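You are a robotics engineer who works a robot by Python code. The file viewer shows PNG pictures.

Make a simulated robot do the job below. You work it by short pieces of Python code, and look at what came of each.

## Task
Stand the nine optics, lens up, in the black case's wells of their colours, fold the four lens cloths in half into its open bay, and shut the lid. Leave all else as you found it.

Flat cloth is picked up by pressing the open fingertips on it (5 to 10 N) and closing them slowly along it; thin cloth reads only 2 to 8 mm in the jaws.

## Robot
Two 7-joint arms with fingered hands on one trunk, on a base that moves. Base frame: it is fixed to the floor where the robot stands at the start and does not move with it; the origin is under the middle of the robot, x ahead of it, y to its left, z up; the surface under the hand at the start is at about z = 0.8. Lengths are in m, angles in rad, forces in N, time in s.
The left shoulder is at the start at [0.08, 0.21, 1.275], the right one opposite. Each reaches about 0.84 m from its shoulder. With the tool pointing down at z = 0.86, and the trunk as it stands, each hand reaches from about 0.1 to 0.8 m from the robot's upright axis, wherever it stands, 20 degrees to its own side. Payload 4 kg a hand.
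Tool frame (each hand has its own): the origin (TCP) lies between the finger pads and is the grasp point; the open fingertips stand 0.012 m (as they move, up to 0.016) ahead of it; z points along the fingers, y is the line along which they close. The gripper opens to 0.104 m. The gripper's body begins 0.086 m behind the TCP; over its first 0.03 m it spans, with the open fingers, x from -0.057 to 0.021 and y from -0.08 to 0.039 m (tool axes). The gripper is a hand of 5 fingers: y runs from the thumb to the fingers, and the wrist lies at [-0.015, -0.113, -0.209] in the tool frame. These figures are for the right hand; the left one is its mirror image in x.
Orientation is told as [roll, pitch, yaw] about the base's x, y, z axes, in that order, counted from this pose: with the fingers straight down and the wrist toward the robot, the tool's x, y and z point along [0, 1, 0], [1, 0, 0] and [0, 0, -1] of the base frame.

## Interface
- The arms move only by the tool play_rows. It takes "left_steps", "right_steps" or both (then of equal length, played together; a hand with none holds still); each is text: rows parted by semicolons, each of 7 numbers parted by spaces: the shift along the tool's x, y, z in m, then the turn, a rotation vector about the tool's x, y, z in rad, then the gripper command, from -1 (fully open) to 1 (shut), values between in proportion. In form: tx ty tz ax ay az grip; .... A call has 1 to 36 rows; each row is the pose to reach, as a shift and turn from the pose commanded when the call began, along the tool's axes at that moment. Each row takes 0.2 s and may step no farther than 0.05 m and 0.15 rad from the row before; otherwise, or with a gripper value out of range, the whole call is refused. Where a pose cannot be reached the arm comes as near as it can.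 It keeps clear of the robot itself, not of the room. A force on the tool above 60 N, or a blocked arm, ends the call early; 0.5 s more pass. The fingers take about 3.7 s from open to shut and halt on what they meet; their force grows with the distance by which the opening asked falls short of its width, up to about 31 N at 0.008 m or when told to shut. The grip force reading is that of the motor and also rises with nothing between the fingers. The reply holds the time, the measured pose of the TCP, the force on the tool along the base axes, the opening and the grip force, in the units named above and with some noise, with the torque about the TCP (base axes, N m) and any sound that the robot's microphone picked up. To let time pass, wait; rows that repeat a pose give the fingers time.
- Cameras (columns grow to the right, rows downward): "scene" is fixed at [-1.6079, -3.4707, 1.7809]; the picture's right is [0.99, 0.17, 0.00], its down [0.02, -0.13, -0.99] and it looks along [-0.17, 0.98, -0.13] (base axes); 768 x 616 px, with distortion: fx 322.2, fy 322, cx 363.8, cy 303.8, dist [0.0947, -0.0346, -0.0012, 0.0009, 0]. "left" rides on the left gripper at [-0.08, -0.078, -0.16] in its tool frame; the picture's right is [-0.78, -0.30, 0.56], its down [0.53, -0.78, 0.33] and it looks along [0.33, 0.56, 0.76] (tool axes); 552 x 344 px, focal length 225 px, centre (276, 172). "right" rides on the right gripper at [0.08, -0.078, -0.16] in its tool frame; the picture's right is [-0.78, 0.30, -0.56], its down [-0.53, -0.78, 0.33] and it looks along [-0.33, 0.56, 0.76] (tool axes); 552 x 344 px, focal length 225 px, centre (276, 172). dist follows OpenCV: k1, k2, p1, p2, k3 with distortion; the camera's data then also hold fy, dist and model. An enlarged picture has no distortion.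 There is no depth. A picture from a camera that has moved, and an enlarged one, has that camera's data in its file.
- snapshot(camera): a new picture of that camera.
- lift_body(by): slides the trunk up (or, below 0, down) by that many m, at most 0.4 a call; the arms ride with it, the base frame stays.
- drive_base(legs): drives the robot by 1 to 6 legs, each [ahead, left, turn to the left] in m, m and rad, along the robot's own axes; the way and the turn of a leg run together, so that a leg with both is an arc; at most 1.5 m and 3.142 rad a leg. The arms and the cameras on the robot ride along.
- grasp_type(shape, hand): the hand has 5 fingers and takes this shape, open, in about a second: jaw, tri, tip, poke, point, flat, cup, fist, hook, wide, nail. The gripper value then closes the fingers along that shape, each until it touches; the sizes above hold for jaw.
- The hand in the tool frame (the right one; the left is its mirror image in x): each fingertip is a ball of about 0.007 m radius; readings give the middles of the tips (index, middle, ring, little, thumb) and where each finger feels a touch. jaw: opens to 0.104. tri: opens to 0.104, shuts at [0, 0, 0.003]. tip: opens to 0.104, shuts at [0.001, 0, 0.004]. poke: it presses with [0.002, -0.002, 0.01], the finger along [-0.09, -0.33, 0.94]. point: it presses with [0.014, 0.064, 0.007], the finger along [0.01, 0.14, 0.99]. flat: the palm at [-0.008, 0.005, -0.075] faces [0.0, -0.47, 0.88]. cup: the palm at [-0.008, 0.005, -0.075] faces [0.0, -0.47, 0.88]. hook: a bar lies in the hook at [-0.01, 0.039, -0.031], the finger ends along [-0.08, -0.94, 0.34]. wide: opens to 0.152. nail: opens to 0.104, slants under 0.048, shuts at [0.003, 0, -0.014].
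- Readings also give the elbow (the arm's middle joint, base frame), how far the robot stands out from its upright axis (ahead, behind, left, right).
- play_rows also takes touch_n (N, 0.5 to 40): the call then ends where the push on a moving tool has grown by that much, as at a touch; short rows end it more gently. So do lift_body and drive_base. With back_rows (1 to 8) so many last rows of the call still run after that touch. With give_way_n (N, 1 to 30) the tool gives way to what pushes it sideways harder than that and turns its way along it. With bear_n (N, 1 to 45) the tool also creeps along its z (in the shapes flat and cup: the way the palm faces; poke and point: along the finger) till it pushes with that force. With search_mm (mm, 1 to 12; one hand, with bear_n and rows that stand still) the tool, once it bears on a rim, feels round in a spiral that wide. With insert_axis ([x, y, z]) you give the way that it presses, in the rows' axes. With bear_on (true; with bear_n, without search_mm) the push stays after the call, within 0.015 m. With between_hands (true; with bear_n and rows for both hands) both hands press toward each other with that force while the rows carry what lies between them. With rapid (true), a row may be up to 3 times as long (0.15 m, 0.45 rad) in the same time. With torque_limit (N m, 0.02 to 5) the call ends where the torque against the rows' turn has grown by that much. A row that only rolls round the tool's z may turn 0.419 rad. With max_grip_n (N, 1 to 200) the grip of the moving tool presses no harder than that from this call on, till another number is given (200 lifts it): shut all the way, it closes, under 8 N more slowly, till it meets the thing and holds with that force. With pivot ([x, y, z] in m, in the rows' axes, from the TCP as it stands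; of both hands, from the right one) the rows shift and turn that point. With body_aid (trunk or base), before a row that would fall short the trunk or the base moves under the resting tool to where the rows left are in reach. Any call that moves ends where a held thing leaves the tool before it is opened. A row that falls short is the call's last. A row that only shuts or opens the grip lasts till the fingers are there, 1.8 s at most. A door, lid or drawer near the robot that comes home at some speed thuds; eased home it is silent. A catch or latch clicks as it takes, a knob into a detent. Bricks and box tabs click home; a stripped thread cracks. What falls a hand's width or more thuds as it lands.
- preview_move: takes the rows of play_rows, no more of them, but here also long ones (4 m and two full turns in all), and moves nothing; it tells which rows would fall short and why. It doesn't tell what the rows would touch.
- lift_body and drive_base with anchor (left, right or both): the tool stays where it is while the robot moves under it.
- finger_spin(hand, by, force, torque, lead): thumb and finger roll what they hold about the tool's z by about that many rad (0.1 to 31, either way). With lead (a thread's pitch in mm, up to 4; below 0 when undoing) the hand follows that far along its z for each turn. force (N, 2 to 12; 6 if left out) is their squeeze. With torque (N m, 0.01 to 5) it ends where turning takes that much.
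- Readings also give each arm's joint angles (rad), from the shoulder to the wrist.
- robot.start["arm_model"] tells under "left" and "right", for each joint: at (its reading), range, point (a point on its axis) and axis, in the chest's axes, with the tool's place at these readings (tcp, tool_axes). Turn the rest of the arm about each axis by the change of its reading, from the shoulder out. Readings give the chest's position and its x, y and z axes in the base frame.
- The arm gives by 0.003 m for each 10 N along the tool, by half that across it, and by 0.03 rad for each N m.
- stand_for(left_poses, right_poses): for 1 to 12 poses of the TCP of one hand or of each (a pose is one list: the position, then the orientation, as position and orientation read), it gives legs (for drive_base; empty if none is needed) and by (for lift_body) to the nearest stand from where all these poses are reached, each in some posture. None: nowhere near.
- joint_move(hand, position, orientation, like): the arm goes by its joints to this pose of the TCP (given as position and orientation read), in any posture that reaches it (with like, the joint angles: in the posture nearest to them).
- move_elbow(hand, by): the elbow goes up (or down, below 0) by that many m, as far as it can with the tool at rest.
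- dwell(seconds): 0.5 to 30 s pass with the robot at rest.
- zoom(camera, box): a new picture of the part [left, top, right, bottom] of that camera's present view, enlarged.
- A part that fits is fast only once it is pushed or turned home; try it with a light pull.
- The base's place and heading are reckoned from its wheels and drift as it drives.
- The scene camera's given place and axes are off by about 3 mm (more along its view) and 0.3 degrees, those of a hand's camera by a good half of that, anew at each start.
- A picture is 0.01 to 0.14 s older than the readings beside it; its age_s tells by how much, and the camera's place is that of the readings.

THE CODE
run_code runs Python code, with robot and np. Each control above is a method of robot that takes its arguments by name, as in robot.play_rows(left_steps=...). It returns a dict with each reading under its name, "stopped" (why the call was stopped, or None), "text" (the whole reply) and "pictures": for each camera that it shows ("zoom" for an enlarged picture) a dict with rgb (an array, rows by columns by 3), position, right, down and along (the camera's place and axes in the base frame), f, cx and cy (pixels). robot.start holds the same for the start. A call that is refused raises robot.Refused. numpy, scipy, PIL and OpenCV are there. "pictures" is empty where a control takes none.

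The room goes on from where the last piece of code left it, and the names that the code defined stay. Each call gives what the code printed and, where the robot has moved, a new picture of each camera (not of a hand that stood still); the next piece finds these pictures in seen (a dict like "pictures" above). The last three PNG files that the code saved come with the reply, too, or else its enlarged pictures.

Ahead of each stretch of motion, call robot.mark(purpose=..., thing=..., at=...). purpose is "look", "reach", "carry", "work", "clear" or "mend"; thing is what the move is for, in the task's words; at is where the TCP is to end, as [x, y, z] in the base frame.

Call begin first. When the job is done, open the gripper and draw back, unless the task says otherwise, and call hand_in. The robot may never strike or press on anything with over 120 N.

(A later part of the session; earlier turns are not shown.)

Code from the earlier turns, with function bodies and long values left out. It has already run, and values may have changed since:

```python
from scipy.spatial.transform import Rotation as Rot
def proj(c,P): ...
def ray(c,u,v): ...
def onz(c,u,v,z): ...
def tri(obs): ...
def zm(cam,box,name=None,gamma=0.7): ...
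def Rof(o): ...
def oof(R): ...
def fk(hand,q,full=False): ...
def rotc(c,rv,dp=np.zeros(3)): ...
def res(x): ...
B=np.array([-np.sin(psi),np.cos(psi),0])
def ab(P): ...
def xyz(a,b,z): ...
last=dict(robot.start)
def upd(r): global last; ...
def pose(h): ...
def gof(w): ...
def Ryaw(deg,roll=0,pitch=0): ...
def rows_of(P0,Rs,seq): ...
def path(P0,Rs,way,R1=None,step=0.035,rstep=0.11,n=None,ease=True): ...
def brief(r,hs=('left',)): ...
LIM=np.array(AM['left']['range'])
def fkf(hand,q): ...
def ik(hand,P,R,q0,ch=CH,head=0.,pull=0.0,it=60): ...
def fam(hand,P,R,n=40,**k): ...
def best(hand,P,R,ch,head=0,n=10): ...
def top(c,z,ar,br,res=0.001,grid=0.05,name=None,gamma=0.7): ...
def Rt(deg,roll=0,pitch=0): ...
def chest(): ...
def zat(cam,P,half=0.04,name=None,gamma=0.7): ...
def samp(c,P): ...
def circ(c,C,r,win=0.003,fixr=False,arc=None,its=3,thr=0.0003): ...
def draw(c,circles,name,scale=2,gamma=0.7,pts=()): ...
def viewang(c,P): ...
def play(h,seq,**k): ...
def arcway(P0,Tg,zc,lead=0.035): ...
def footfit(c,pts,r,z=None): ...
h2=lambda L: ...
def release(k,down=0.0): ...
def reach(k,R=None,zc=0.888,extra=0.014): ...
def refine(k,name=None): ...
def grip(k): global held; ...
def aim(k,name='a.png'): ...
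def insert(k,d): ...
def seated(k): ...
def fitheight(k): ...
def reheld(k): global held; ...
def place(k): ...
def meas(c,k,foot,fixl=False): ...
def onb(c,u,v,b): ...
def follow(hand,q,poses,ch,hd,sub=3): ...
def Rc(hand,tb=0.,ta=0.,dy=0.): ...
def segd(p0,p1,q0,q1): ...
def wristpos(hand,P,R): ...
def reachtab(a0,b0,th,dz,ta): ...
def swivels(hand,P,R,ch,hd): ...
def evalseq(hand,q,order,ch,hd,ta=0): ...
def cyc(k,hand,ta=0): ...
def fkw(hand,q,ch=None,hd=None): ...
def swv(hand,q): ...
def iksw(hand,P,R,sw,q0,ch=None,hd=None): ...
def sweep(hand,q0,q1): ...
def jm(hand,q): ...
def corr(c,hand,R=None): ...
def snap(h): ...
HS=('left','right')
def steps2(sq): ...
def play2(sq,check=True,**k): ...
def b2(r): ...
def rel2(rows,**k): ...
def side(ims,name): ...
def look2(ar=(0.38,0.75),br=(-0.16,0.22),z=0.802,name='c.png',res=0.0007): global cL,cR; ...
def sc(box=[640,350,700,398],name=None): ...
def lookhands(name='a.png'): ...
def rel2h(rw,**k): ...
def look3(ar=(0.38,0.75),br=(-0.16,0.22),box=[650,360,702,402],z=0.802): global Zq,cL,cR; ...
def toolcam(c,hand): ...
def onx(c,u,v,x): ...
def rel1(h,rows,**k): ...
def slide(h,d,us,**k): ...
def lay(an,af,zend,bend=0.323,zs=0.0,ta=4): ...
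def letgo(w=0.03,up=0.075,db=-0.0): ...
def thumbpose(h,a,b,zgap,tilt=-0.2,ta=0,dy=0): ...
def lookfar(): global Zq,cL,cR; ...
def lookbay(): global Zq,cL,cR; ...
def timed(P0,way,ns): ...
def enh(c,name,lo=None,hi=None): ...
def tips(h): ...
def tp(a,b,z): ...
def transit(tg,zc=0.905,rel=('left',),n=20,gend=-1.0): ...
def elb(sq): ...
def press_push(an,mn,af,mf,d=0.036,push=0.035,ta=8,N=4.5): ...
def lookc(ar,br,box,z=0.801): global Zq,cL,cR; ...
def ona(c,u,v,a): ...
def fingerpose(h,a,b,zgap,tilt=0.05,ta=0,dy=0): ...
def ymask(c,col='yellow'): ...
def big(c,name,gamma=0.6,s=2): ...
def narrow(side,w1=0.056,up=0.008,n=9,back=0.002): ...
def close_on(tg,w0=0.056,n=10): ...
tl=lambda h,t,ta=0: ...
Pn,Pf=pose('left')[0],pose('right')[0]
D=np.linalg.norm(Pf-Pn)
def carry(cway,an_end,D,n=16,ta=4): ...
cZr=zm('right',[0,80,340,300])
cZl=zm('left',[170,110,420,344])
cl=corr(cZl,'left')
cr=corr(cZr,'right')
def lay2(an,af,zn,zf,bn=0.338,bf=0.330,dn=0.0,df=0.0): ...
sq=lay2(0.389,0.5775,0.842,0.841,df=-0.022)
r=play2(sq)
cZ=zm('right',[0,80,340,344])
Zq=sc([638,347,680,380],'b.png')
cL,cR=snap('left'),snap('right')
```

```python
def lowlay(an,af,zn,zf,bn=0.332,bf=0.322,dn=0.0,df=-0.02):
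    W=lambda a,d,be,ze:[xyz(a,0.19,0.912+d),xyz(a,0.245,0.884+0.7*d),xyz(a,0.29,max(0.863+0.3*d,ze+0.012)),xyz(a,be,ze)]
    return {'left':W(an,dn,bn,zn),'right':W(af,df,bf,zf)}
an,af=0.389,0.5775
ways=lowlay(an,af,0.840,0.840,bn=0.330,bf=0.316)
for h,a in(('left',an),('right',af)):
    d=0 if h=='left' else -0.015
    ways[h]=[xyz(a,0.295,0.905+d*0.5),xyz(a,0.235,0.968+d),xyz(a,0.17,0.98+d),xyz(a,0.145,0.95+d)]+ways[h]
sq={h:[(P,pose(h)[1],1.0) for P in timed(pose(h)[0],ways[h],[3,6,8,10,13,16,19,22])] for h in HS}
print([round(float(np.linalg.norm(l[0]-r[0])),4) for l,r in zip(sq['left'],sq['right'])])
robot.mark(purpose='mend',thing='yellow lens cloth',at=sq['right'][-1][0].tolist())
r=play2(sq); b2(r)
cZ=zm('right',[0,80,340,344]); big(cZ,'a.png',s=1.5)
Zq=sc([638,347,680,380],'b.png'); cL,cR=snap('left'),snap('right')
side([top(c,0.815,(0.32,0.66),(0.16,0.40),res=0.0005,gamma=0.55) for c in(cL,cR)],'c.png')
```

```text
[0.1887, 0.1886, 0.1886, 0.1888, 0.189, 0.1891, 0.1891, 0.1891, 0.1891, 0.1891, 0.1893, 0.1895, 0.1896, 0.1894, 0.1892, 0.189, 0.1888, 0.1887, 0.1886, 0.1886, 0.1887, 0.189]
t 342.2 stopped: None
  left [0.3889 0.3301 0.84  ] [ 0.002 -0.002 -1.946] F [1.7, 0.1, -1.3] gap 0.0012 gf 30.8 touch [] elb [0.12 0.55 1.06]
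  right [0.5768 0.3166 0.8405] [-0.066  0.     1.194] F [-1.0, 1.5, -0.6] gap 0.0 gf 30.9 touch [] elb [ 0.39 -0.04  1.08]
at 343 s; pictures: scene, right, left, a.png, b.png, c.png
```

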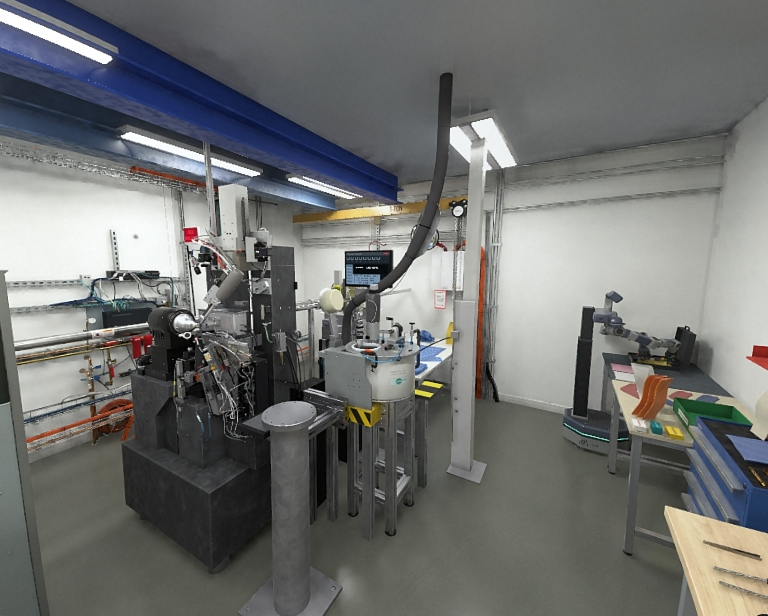

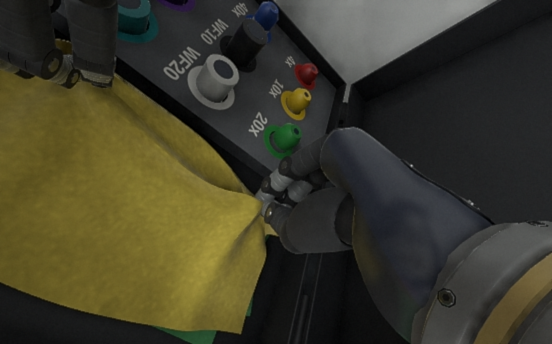

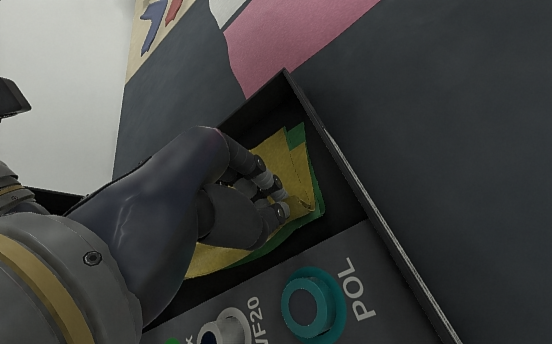

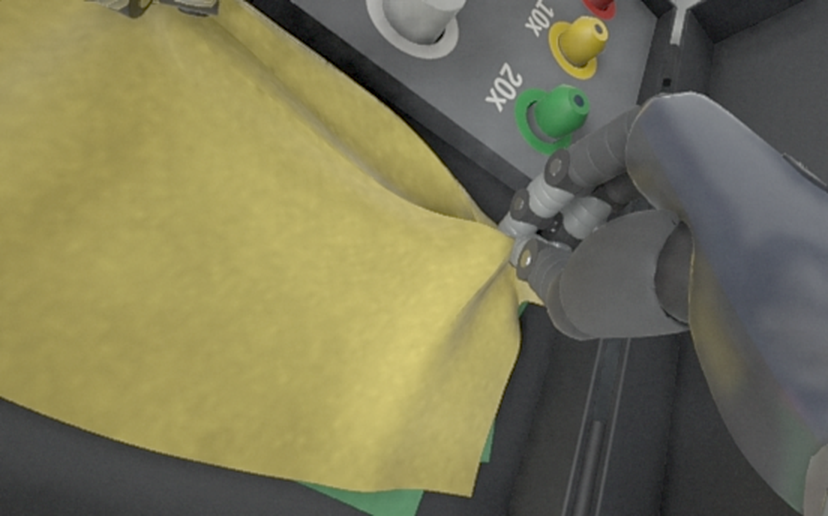

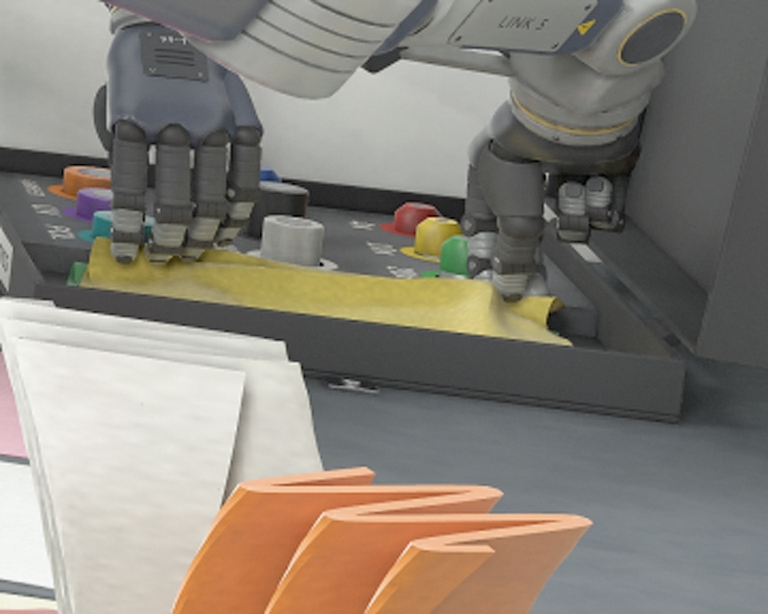

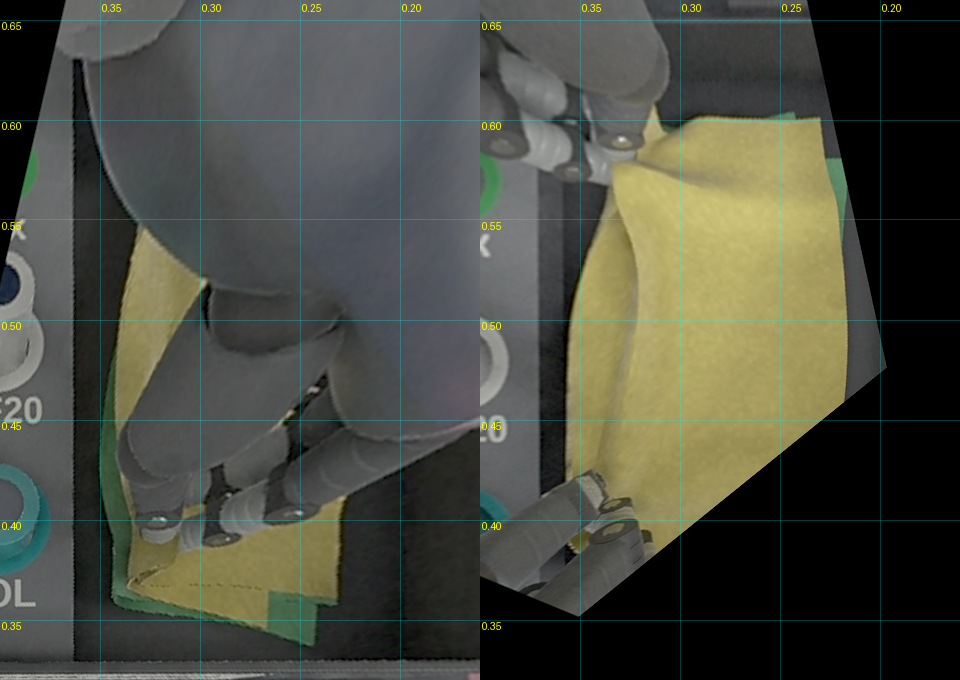

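```python
print(LIM)
def starts(an,mn,af,mf,zg=0.03,ta=0):
    return {'left':fingerpose('left',an,mn-0.040,zg,tilt=0.09),'right':thumbpose('right',af,mf-0.038,zg,tilt=-0.11,ta=ta)}
ch,hd=chest()
for nm,tg in dict(pink=starts(0.182,0.026,0.365,0.020),white=starts(0.182,-0.245,0.365,-0.252)).items():
  for dz in (0.0,0.035,0.06,0.09):
    out=[]
    for h in HS:
        P0,Rs=pose(h); P0=P0+[0,0,dz]; Pt,Rq=tg[h]
        ps=path(P0,Rs,[P0+[0,0,0.03],(P0+Pt)/2+[0,0,0.05],Pt],Rq,n=15)
        Pl=Pt-[0,0,0.03]; ps+=[(Pl,Rq),(Pl+0.03*B,Rq),(Pl-0.025*B,Rc(h)),(Pl-0.025*B+[0,0,0.1],Rc(h))]
        a=0.389 if h=='left' else 0.5775; Rl=Rc(h,ta=0 if h=='left' else 5)
        ps+=path(ps[-1][0],ps[-1][1],[xyz(a-0.06,0.03,0.975),xyz(a,0.13,0.95),xyz(a,0.245,0.89),xyz(a,0.33,0.85)],Rl,n=15)
        ch2=ch+[0,0,dz]
        o=follow(h,np.array(last[h+'_joint angles']),ps,ch2,hd)
        Q=np.array([x[0] for x in o]); E=np.array([ab(x[2][3]) for x in o])
        mg=np.minimum(Q-LIM[:,0],LIM[:,1]-Q)
        out.append('%s err %.4f margin %.2f(j%d) elbz %.2f elb_pick %s q4 %.2f..%.2f'%(h,max(x[1] for x in o),mg.min(),mg.min(0).argmin()+1,E[:,2].min(),E[16].round(2),Q[:,3].min(),Q[:,3].max()))
    print(nm,dz,'\n   '+'\n   '.join(out))
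```

```text
[[-1.8675  1.8675]
 [-1.1519  2.1642]
 [-2.5656  2.5656]
 [ 0.0349  2.5656]
 [-2.8623  2.8623]
 [-2.0071  2.0071]
 [-3.002   3.002 ]]
pink 0.0 
   left err 0.0027 margin 0.02(j6) elbz 0.89 elb_pick [0.26 0.46 0.98] q4 1.81..2.50
   right err 0.0002 margin 0.31(j4) elbz 0.97 elb_pick [ 0.24 -0.33  0.97] q4 0.34..2.12
pink 0.035 
   left err 0.0144 margin 0.02(j3) elbz 0.92 elb_pick [0.25 0.46 1.01] q4 1.75..2.46
   right err 0.0002 margin 0.18(j4) elbz 1.00 elb_pick [ 0.23 -0.33  1.  ] q4 0.21..2.09
pink 0.06 
   left err 0.0260 margin 0.02(j3) elbz 0.99 elb_pick [0.27 0.46 1.05] q4 1.70..2.42
   right err 0.0135 margin 0.02(j4) elbz 1.02 elb_pick [ 0.23 -0.32  1.02] q4 0.05..2.05
pink 0.09 
   left err 0.0424 margin 0.02(j3) elbz 1.04 elb_pick [0.29 0.45 1.08] q4 1.63..2.37
   right err 0.1510 margin 0.02(j4) elbz 1.04 elb_pick [ 0.22 -0.32  1.04] q4 0.05..2.00
white 0.0 
   left err 0.0002 margin 0.24(j6) elbz 0.96 elb_pick [0.35 0.15 1.  ] q4 1.35..2.30
   right err 0.0001 margin 0.16(j1) elbz 0.99 elb_pick [ 0.08 -0.37  0.99] q4 0.34..1.89
white 0.035 
   left err 0.0002 margin 0.26(j1) elbz 0.99 elb_pick [0.33 0.17 1.01] q4 1.29..2.28
   right err 0.0001 margin 0.16(j1) elbz 1.02 elb_pick [ 0.08 -0.37  1.02] q4 0.21..1.87
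white 0.06 
   left err 0.0002 margin 0.24(j1) elbz 1.01 elb_pick [0.31 0.17 1.02] q4 1.23..2.26
   right err 0.0135 margin 0.02(j4) elbz 1.04 elb_pick [ 0.08 -0.37  1.04] q4 0.05..1.86
white 0.09 
   left err 0.0002 margin 0.23(j1) elbz 1.03 elb_pick [0.3  0.18 1.03] q4 1.15..2.24
   right err 0.1542 margin 0.03(j4) elbz 1.07 elb_pick [ 0.09 -0.36  1.07] q4 0.06..1.82
at 343 s; pictures: none, as the robot has not moved
```

```python
def transit(tg,zc=0.905,n=20,gend=-1.0,db=0.011):
    "let go, rise, travel together to the target poses, opening on the way"
    sq={}; w=0.028
    for h in HS:
        P0,Rs=pose(h); Pt,Rq=tg[h]; g0=gof(w)
        s=[(P0+[0,0,z]+db*k*B,Rs,g0) for z,k in ((0.002,0.2),(0.002,0.45),(0.003,0.7),(0.003,0.9),(0.006,1),(0.012,1),(0.022,1))]
        P1=s[-1][0]; d=Pt-P1; d[2]=0; u=d/np.linalg.norm(d)
        way=[np.r_[(P1+0.006*u)[:2],P1[2]+0.6*(zc-P1[2])],np.r_[(P1+0.06*u)[:2],zc],np.r_[(Pt-0.07*u)[:2],zc-0.015],Pt]
        pp=path(P1,Rs,way,Rq,n=n)
        s+=[(P,R,g0+(gend-g0)*min(1,max(0,i-1)/(n-7))) for i,(P,R) in enumerate(pp)]
        sq[h]=s
    return sq
tg=starts(0.182,-0.245,0.365,-0.252,zg=0.035)
sq=transit(tg,n=20); elb(sq)
print(max(np.linalg.norm(a[0]-b[0]) for h in HS for a,b in zip(sq[h][1:],sq[h][:-1])))
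robot.mark(purpose='reach',thing='white lens cloth',at=tg['right'][0].tolist())
r=play2(sq); b2(r)
cL,cR=snap('left'),snap('right'); Zq=sc([605,340,695,412],'b.png')
side([top(c,0.801,(0.12,0.44),(-0.41,-0.09),res=0.0006) for c in(cL,cR,Zq)],'c.png')
Zb=sc([638,347,680,380],'a.png')
```

```text
left err 0.0002 elbow min z 1.022 end [0.35 0.12 1.04] q [-0.68  1.07 -1.4   1.44  0.78 -1.17  0.54]
right err 0.0002 elbow min z 1.002 end [ 0.08 -0.38  1.  ] q [ 1.69  0.93 -1.56  1.74  1.7  -1.65 -1.49]
0.033697155573666364
t 349.1 stopped: None
  left [ 0.1785 -0.2282  0.852 ] [ 0.     0.091 -1.948] F [-0.3, 0.2, -1.4] gap 0.1037 gf 0.0 touch [] elb [0.35 0.12 1.03]
  right [ 0.366  -0.2315  0.8528] [ 0.    -0.108  1.194] F [0.7, 0.5, 1.4] gap 0.1002 gf 0.1 touch [] elb [ 0.08 -0.39  1.01]
at 349 s; pictures: scene, right, left, b.png, c.png, a.png
```

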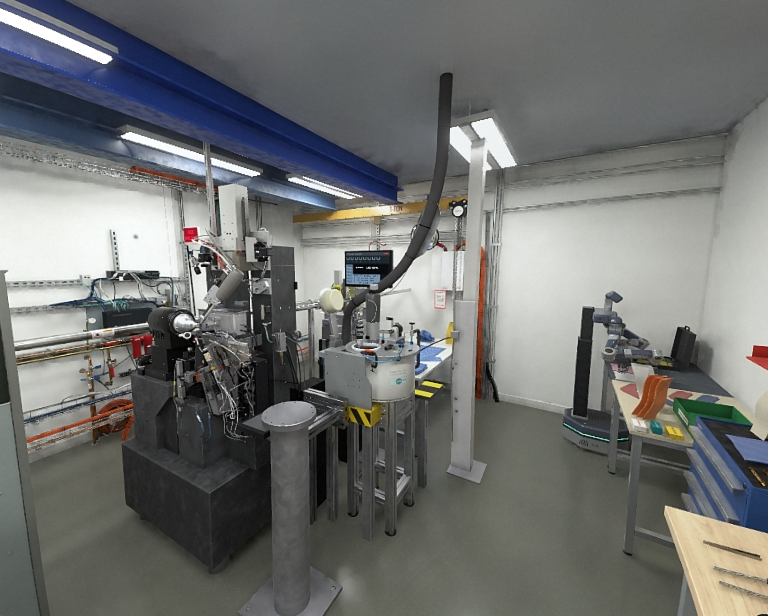

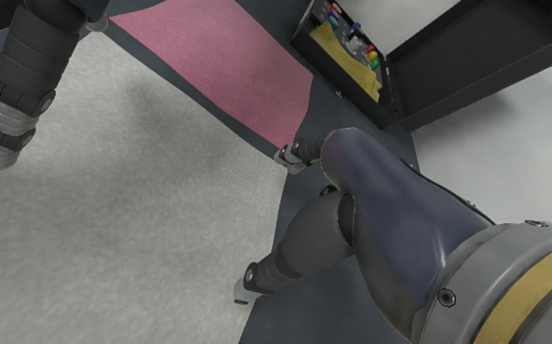

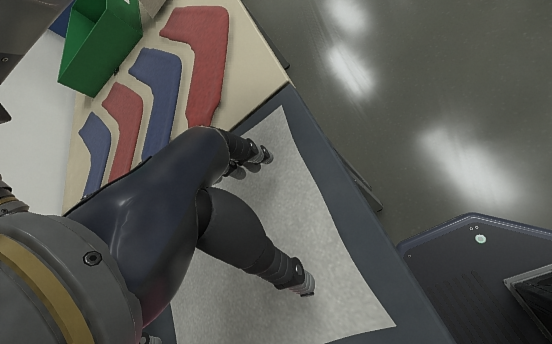

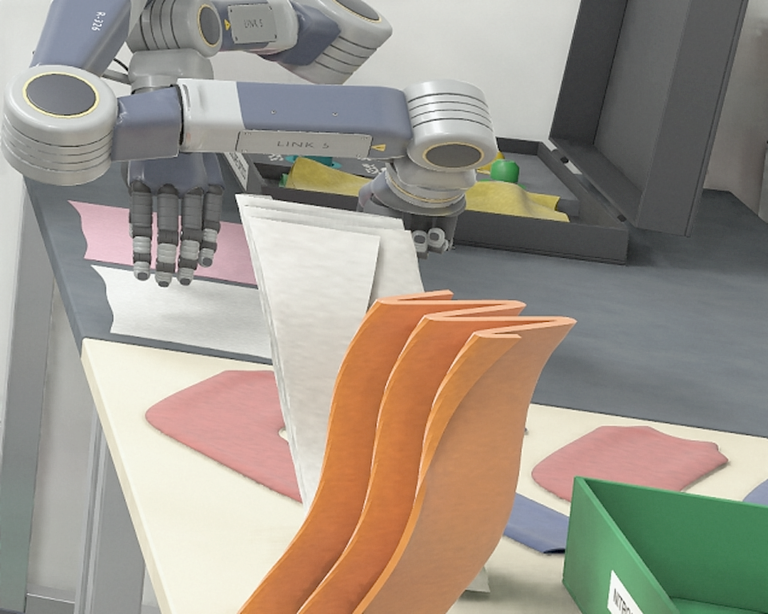

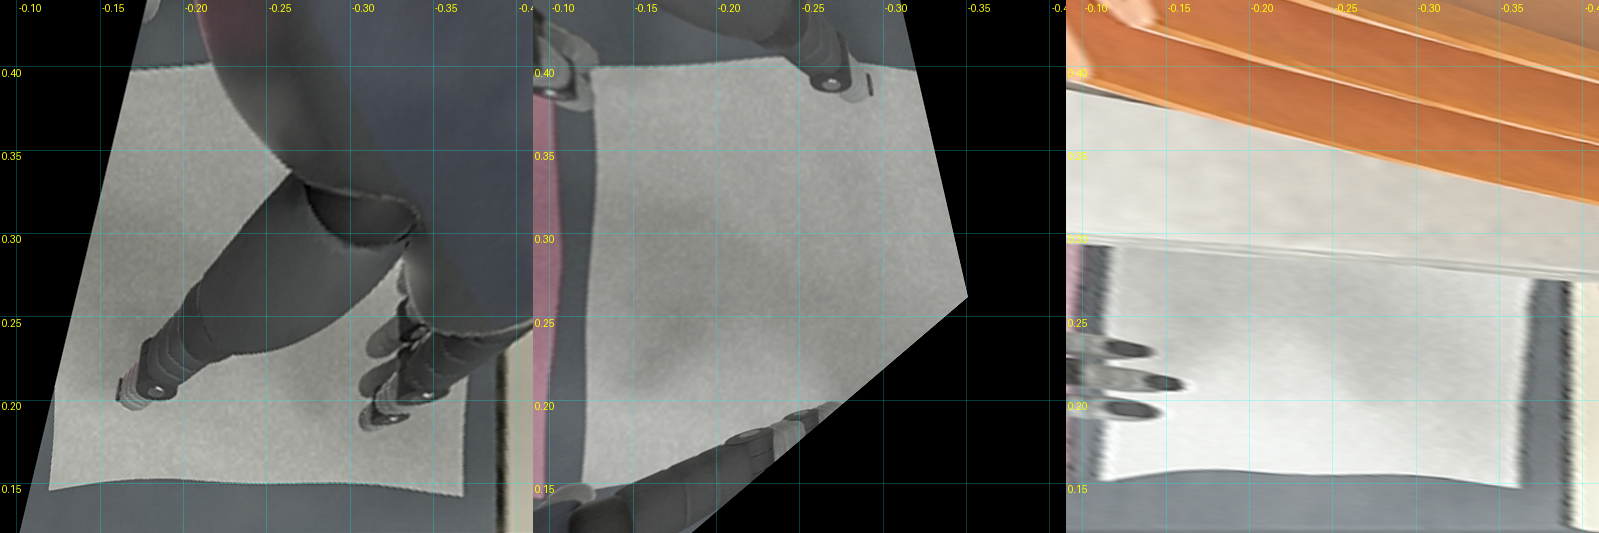

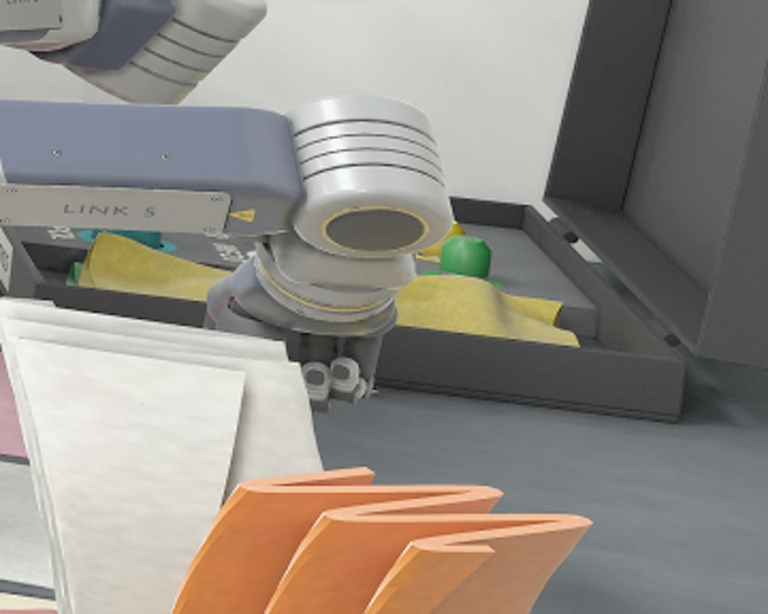

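```python
def push_ridge(an,mn,af,mf,push=0.031,N=4.5,ta=0):
    tg=starts(an,mn,af,mf,zg=0.003,ta=ta)
    sq={h:[(P,R,-1.0) for P,R in path(*pose(h),[tg[h][0]+[0,0,0.008],tg[h][0]],tg[h][1],n=4)] for h in HS}
    play2(sq)
    for h in HS: print(tips(h)[[0,1,4]])
    us=[0,0,0,0,0.2,0.45,0.75,1]
    sq={h:[(pose(h)[0]+push*u*B,pose(h)[1],-1.0) for u in us] for h in HS}
    return play2(sq,check=False,bear_n=N)
robot.mark(purpose='work',thing='white lens cloth',at=xyz(0.367,-0.2,0.816).tolist())
r=push_ridge(0.184,-0.2445,0.367,-0.2515); b2(r)
for h in HS: print(tips(h)[[0,1,4]])
cL,cR=snap('left'),snap('right')
side([top(c,0.801,(0.12,0.44),(-0.39,-0.07),res=0.0006,gamma=1) for c in(cL,cR)],'c.png')
cZl=zm('left',[220,90,390,280]); big(cZl,'a.png',gamma=1,s=1.6); cZr=zm('right',[60,130,340,344]); big(cZr,'b.png',gamma=1,s=1.6)
```

```text
[[ 0.1757 -0.2817  0.8134]
 [ 0.1921 -0.2823  0.813 ]
 [ 0.1815 -0.1656  0.8246]]
[[ 0.3583 -0.1726  0.8239]
 [ 0.3743 -0.1725  0.8233]
 [ 0.3664 -0.2902  0.8117]]
t 353.2 stopped: None
  left [ 0.1818 -0.1942  0.8176] [ 0.002  0.08  -1.95 ] F [-0.8, -4.3, 3.9] gap 0.1037 gf 0.0 touch [] elb [0.35 0.16 1.01]
  right [ 0.3668 -0.2014  0.8146] [-0.002 -0.099  1.192] F [-1.2, -3.9, 3.2] gap 0.0952 gf 0.0 touch [None, None, None, None, 1] elb [ 0.08 -0.38  0.99]
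[[ 0.1759 -0.2517  0.8101]
 [ 0.1923 -0.2546  0.8088]
 [ 0.182  -0.1355  0.8201]]
[[ 0.3587 -0.1426  0.8169]
 [ 0.3747 -0.1426  0.8163]
 [ 0.3657 -0.2601  0.8079]]
at 354 s; pictures: scene, right, left, c.png, a.png, b.png
```

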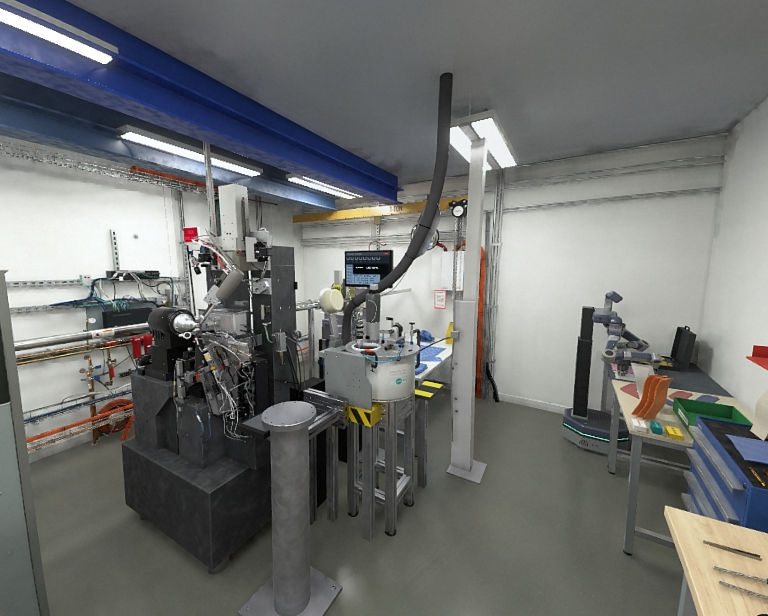

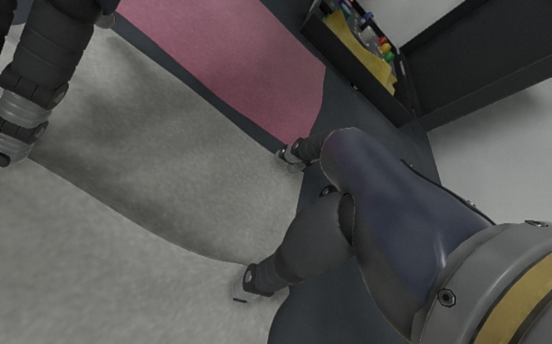

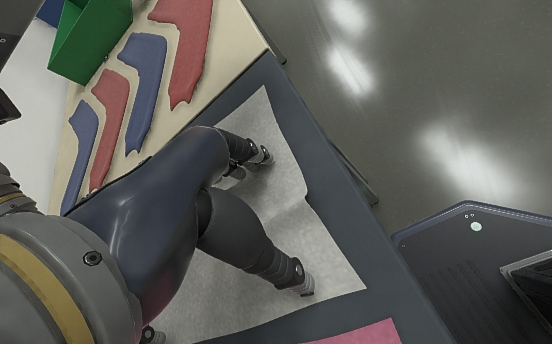

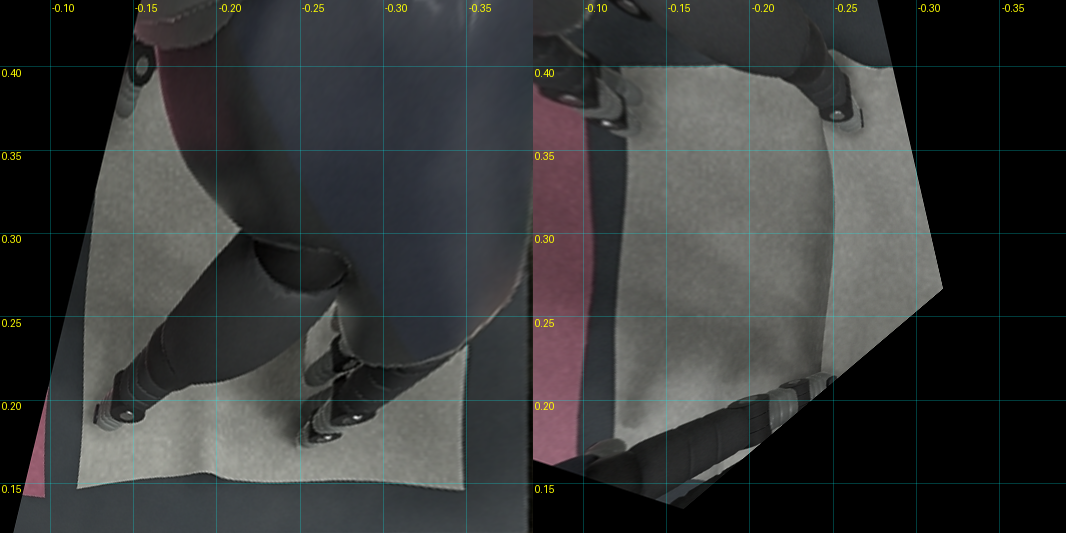

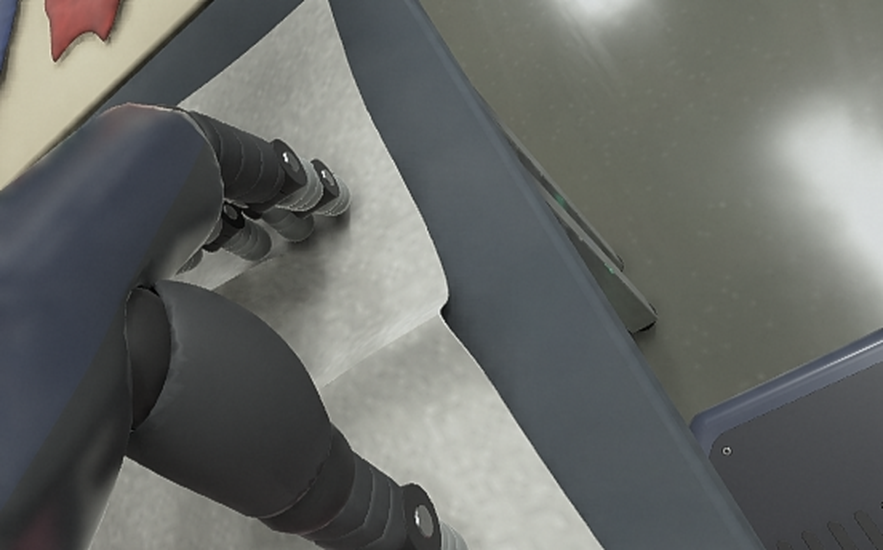

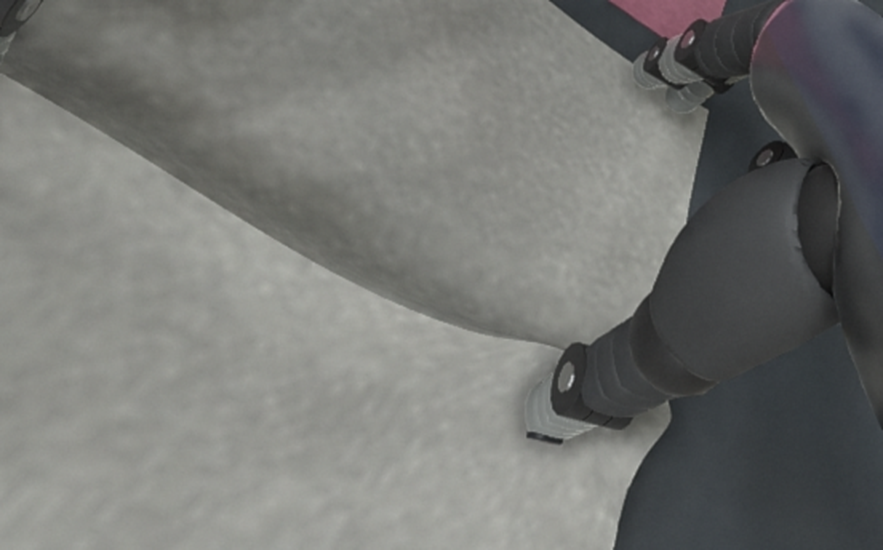

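```python
P0,Rs=pose('left')
Pt,Rq=thumbpose('left',0.181,-0.2095,0.0065,tilt=-0.12)
robot.mark(purpose='mend',thing='white lens cloth',at=(Pt-0.028*B).tolist())
way=[P0+[0,0,0.018]-0.004*B,(P0+Pt)/2+[0,0,0.026],Pt+[0,0,0.014],Pt]
r=play('left',[(P,R,-1.0) for P,R in path(P0,Rs,way,Rq,n=7)]); print(tips('left')[[0,1,4]])
cL=snap('left'); I0=top(cL,0.801,(0.12,0.44),(-0.39,-0.07),res=0.0006,gamma=1)
r=slide('left',-0.029*B,[0,0,0,0,0.2,0.45,0.75,1],bear_n=4.5); b2(r); print(tips('left')[[0,1,4]])
cL,cR=snap('left'),snap('right')
side([I0]+[top(c,0.801,(0.12,0.44),(-0.39,-0.07),res=0.0006,gamma=1) for c in(cL,cR)],'c.png')
cZl=zm('left',[220,180,400,344]); big(cZl,'a.png',gamma=1,s=1.6); cZr=zm('right',[0,130,340,344]); big(cZr,'b.png',gamma=1,s=1.6)
```

```text
[[ 0.175  -0.3235  0.8255]
 [ 0.1922 -0.3251  0.8242]
 [ 0.1803 -0.2075  0.8139]]
t 357.4 stopped: None
  left [ 0.1805 -0.2952  0.8156] [ 0.    -0.101 -1.943] F [-0.1, 3.6, 1.1] gap 0.1006 gf 0.1 touch [] elb [0.33 0.11 1.01]
  right [ 0.3666 -0.2009  0.8147] [ 0.    -0.098  1.192] F [-0.3, -1.5, 3.2] gap 0.0932 gf 0.0 touch [] elb [ 0.08 -0.38  0.99]
[[ 0.1751 -0.3531  0.8186]
 [ 0.1923 -0.3547  0.8172]
 [ 0.1806 -0.2361  0.8091]]
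at 358 s; pictures: scene, right, left, c.png, a.png, b.png
```

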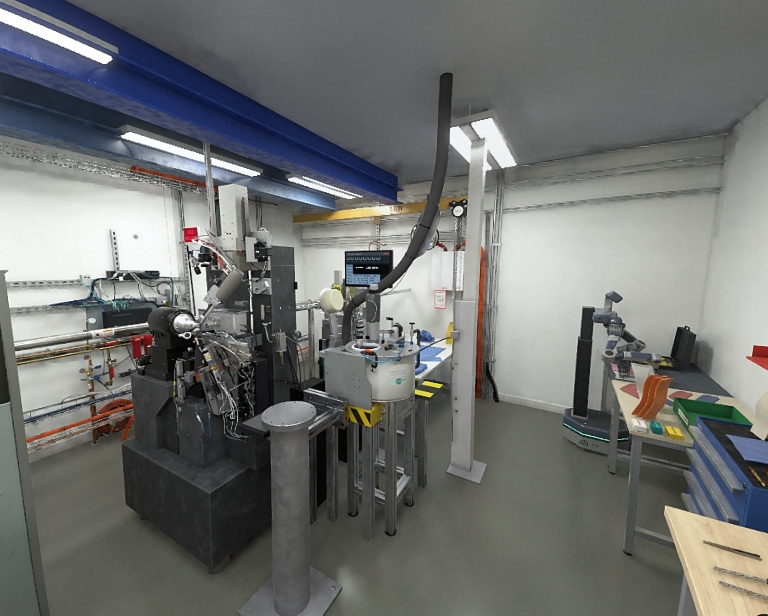

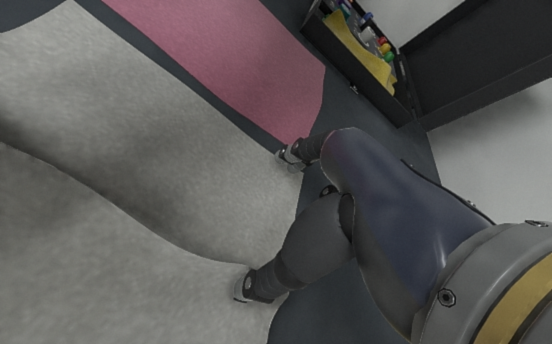

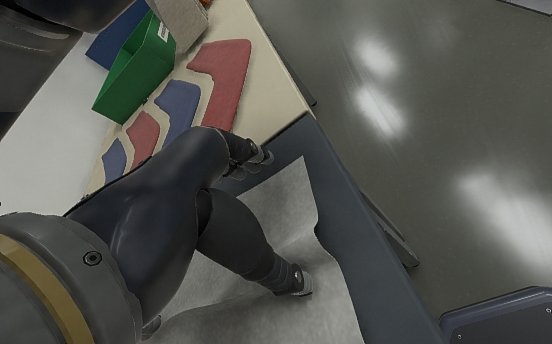

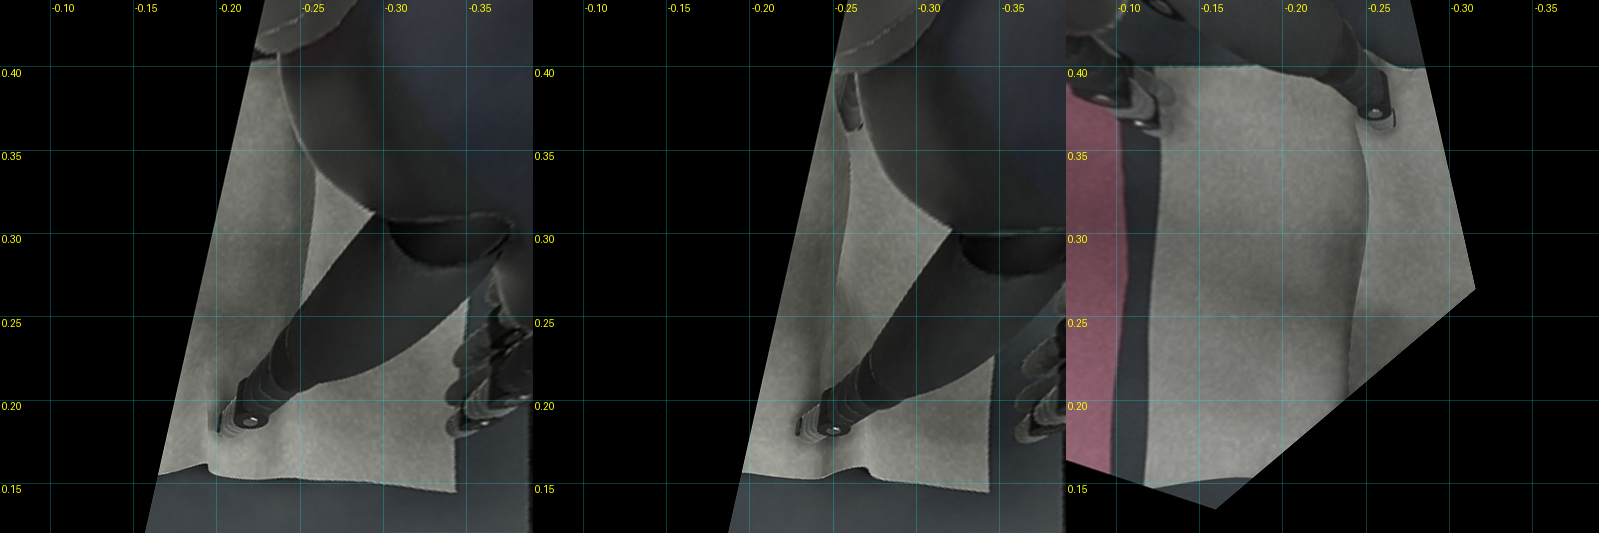

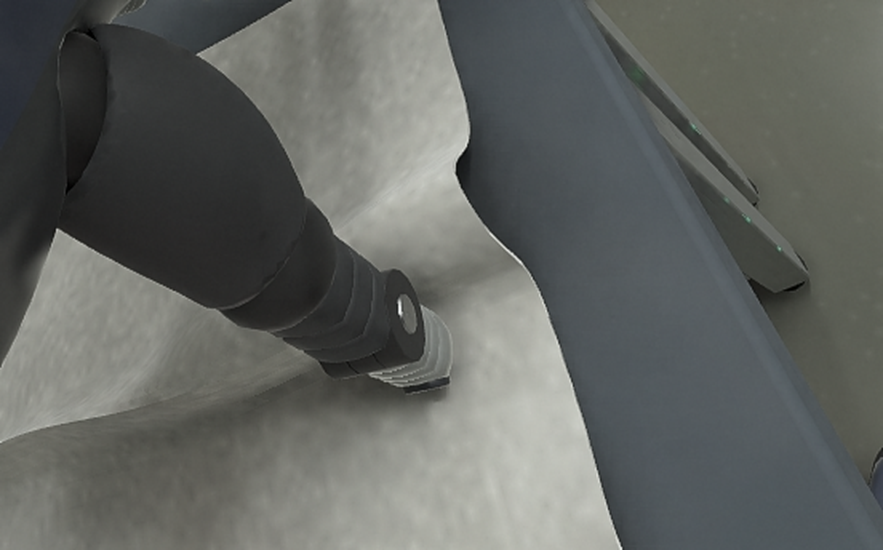

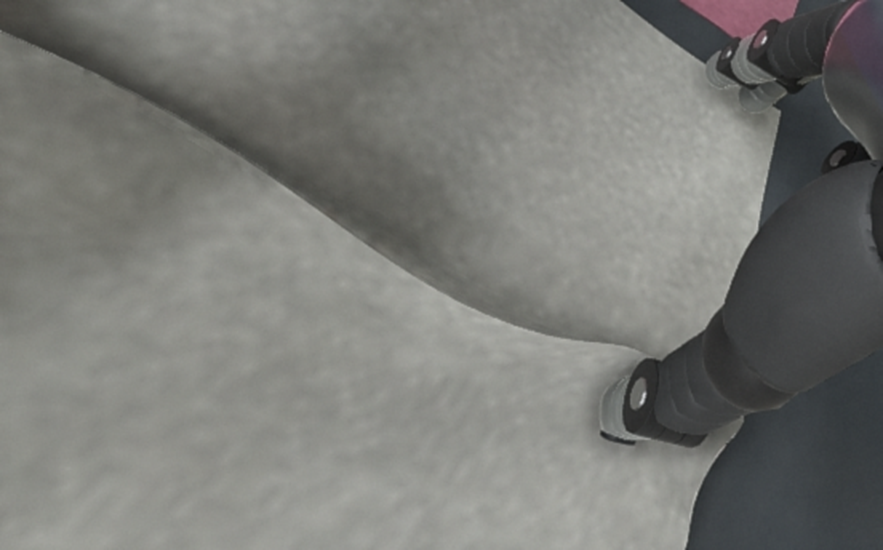

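```python
P0,Rs=pose('left')
seq=[(P0+[0,0,0.008]+0.002*B,Rs,-1.0),(P0+[0,0,0.018]+0.012*B,Rs,-1.0),(P0+[0,0,0.024]+0.026*B,Rs,-1.0),(P0+[0,0,0.025]+0.034*B,Rs,-1.0)]
robot.mark(purpose='reach',thing='white lens cloth',at=seq[-1][0].tolist())
r=play('left',seq); print(tips('left')[[0,1,4]])
cL,cR=snap('left'),snap('right')
side([top(c,0.801,(0.12,0.44),(-0.39,-0.07),res=0.0006,gamma=1) for c in(cL,cR)],'c.png')
cZl=zm('left',[200,140,380,344]); big(cZl,'a.png',gamma=1,s=2); Zq=sc([612,362,642,386],'b.png')
```

```text
[[ 0.175  -0.3194  0.8429]
 [ 0.1923 -0.3209  0.8415]
 [ 0.18   -0.203   0.8315]]
at 361 s; pictures: scene, left, c.png, a.png, b.png
```

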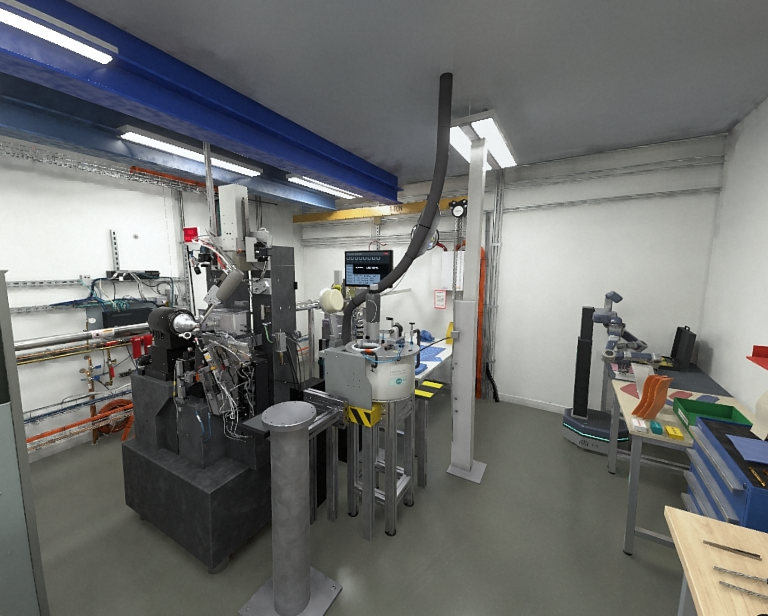

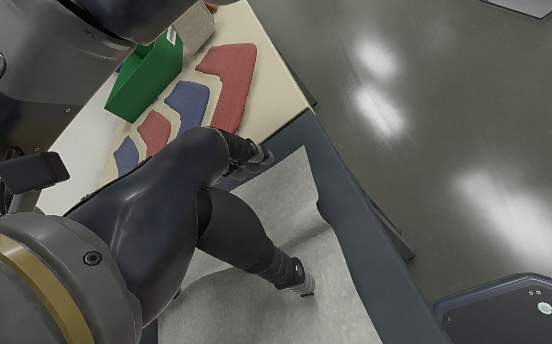

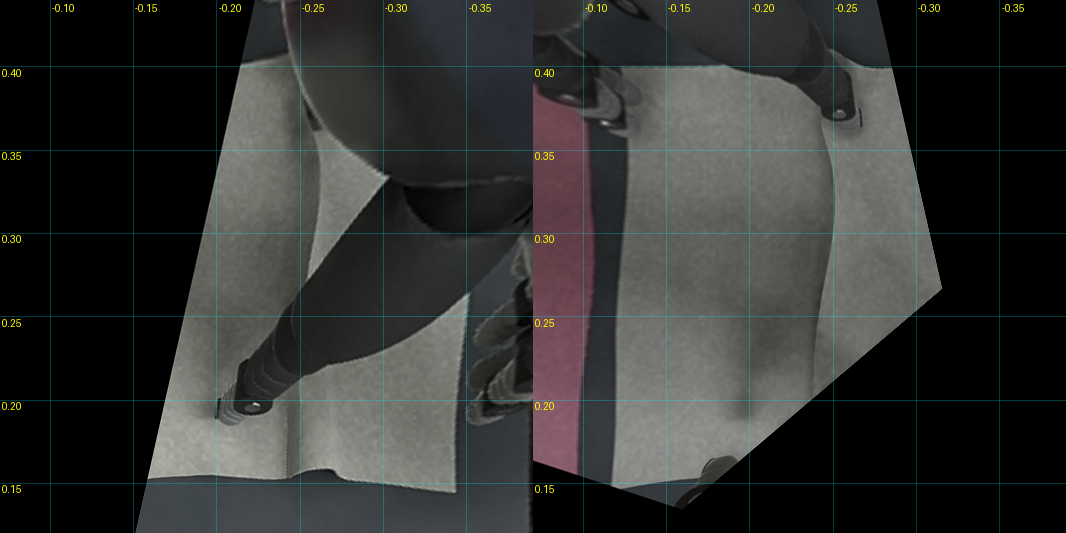

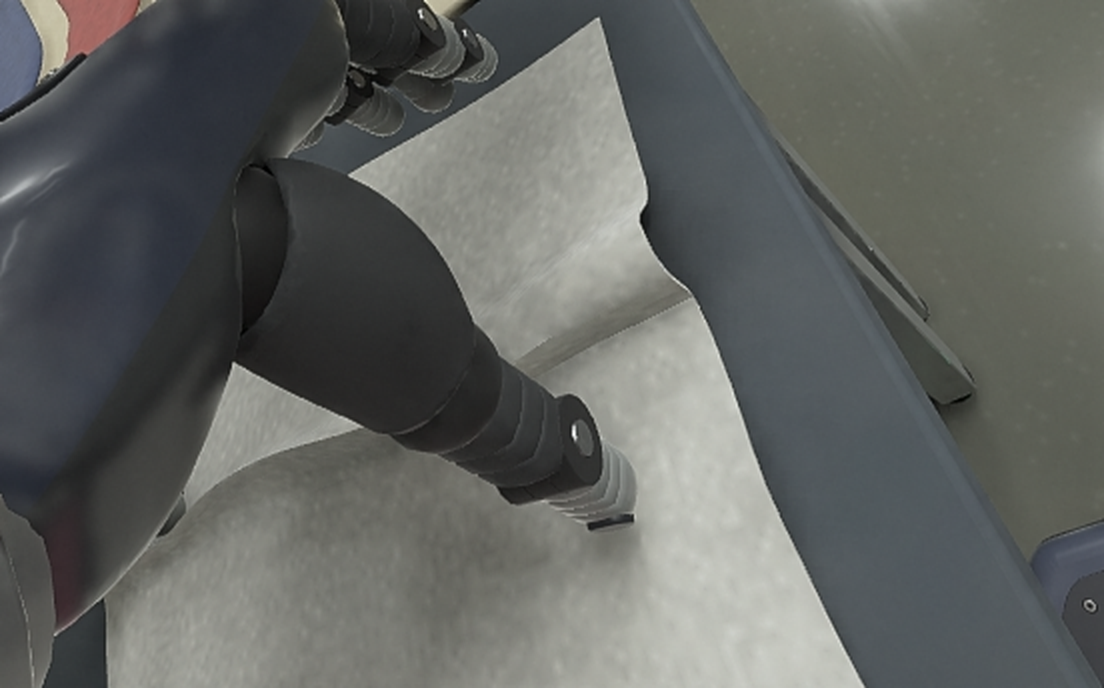

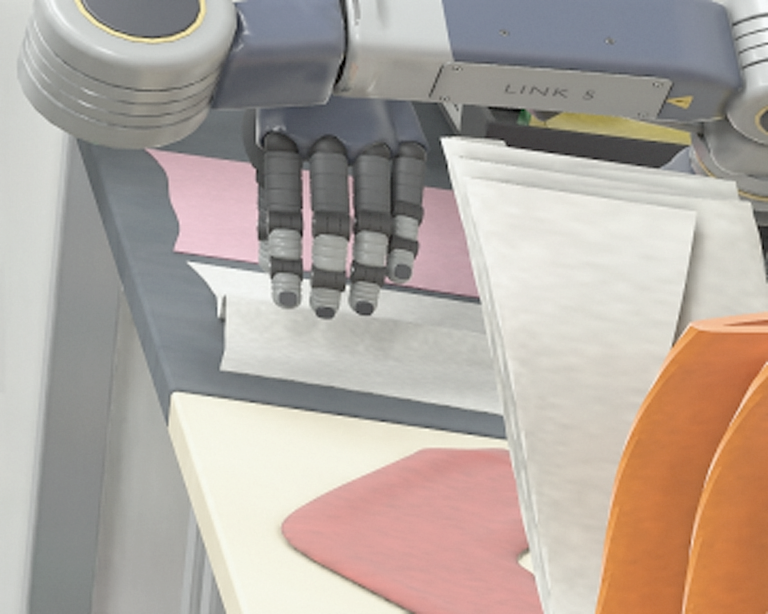

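```python
n=9; sq={}
P0,Rs=pose('right'); s=[(P0+[0,0,0.007],Rs,-1.0)]
for i in range(1,n+1):
    w=0.104+(0.056-0.104)*i/n; s.append((P0+[0,0,0.007]-((0.104-w)/2+0.002*min(1,i/3))*B,Rs,gof(w)))
sq['right']=s
P0,Rs=pose('left'); pp=path(P0,Rs,[xyz(0.195,-0.253,0.832),xyz(0.198,-0.250,0.8225)],tl('left',-0.02),n=10)
sq['left']=[(P,R,gof(0.104+(0.056-0.104)*min(1,(i+1)/9))) for i,(P,R) in enumerate(pp)]
robot.mark(purpose='reach',thing='white lens cloth',at=xyz(0.367,-0.249,0.816).tolist())
r=play2(sq); b2(r)
for h in HS: print(tips(h)[[0,1,4]])
cL,cR=snap('left'),snap('right')
side([top(c,0.816,(0.12,0.44),(-0.39,-0.07),res=0.0006,gamma=1) for c in(cL,cR)],'c.png')
cZr=zm('right',[160,140,330,320]); big(cZr,'a.png',s=1.5,gamma=1); cZl=zm('left',[200,130,380,300]); big(cZl,'b.png',s=1.5,gamma=1)
```

```text
t 363.3 stopped: None
  left [ 0.1986 -0.2505  0.8222] [-0.002 -0.024 -1.951] F [-0.6, -0.6, 0.8] gap 0.0554 gf 0.2 touch [] elb [0.35 0.14 1.01]
  right [ 0.3667 -0.2256  0.8201] [ 0.    -0.11   1.194] F [-0.7, 2.5, -1.7] gap 0.0593 gf 2.8 touch [] elb [ 0.08 -0.38  1.  ]
[[ 0.1923 -0.2857  0.8193]
 [ 0.2097 -0.2845  0.8193]
 [ 0.1986 -0.2146  0.8182]]
[[ 0.3587 -0.1886  0.8201]
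 [ 0.3763 -0.1903  0.82  ]
 [ 0.3666 -0.263   0.8131]]
at 363 s; pictures: scene, right, left, c.png, a.png, b.png
```

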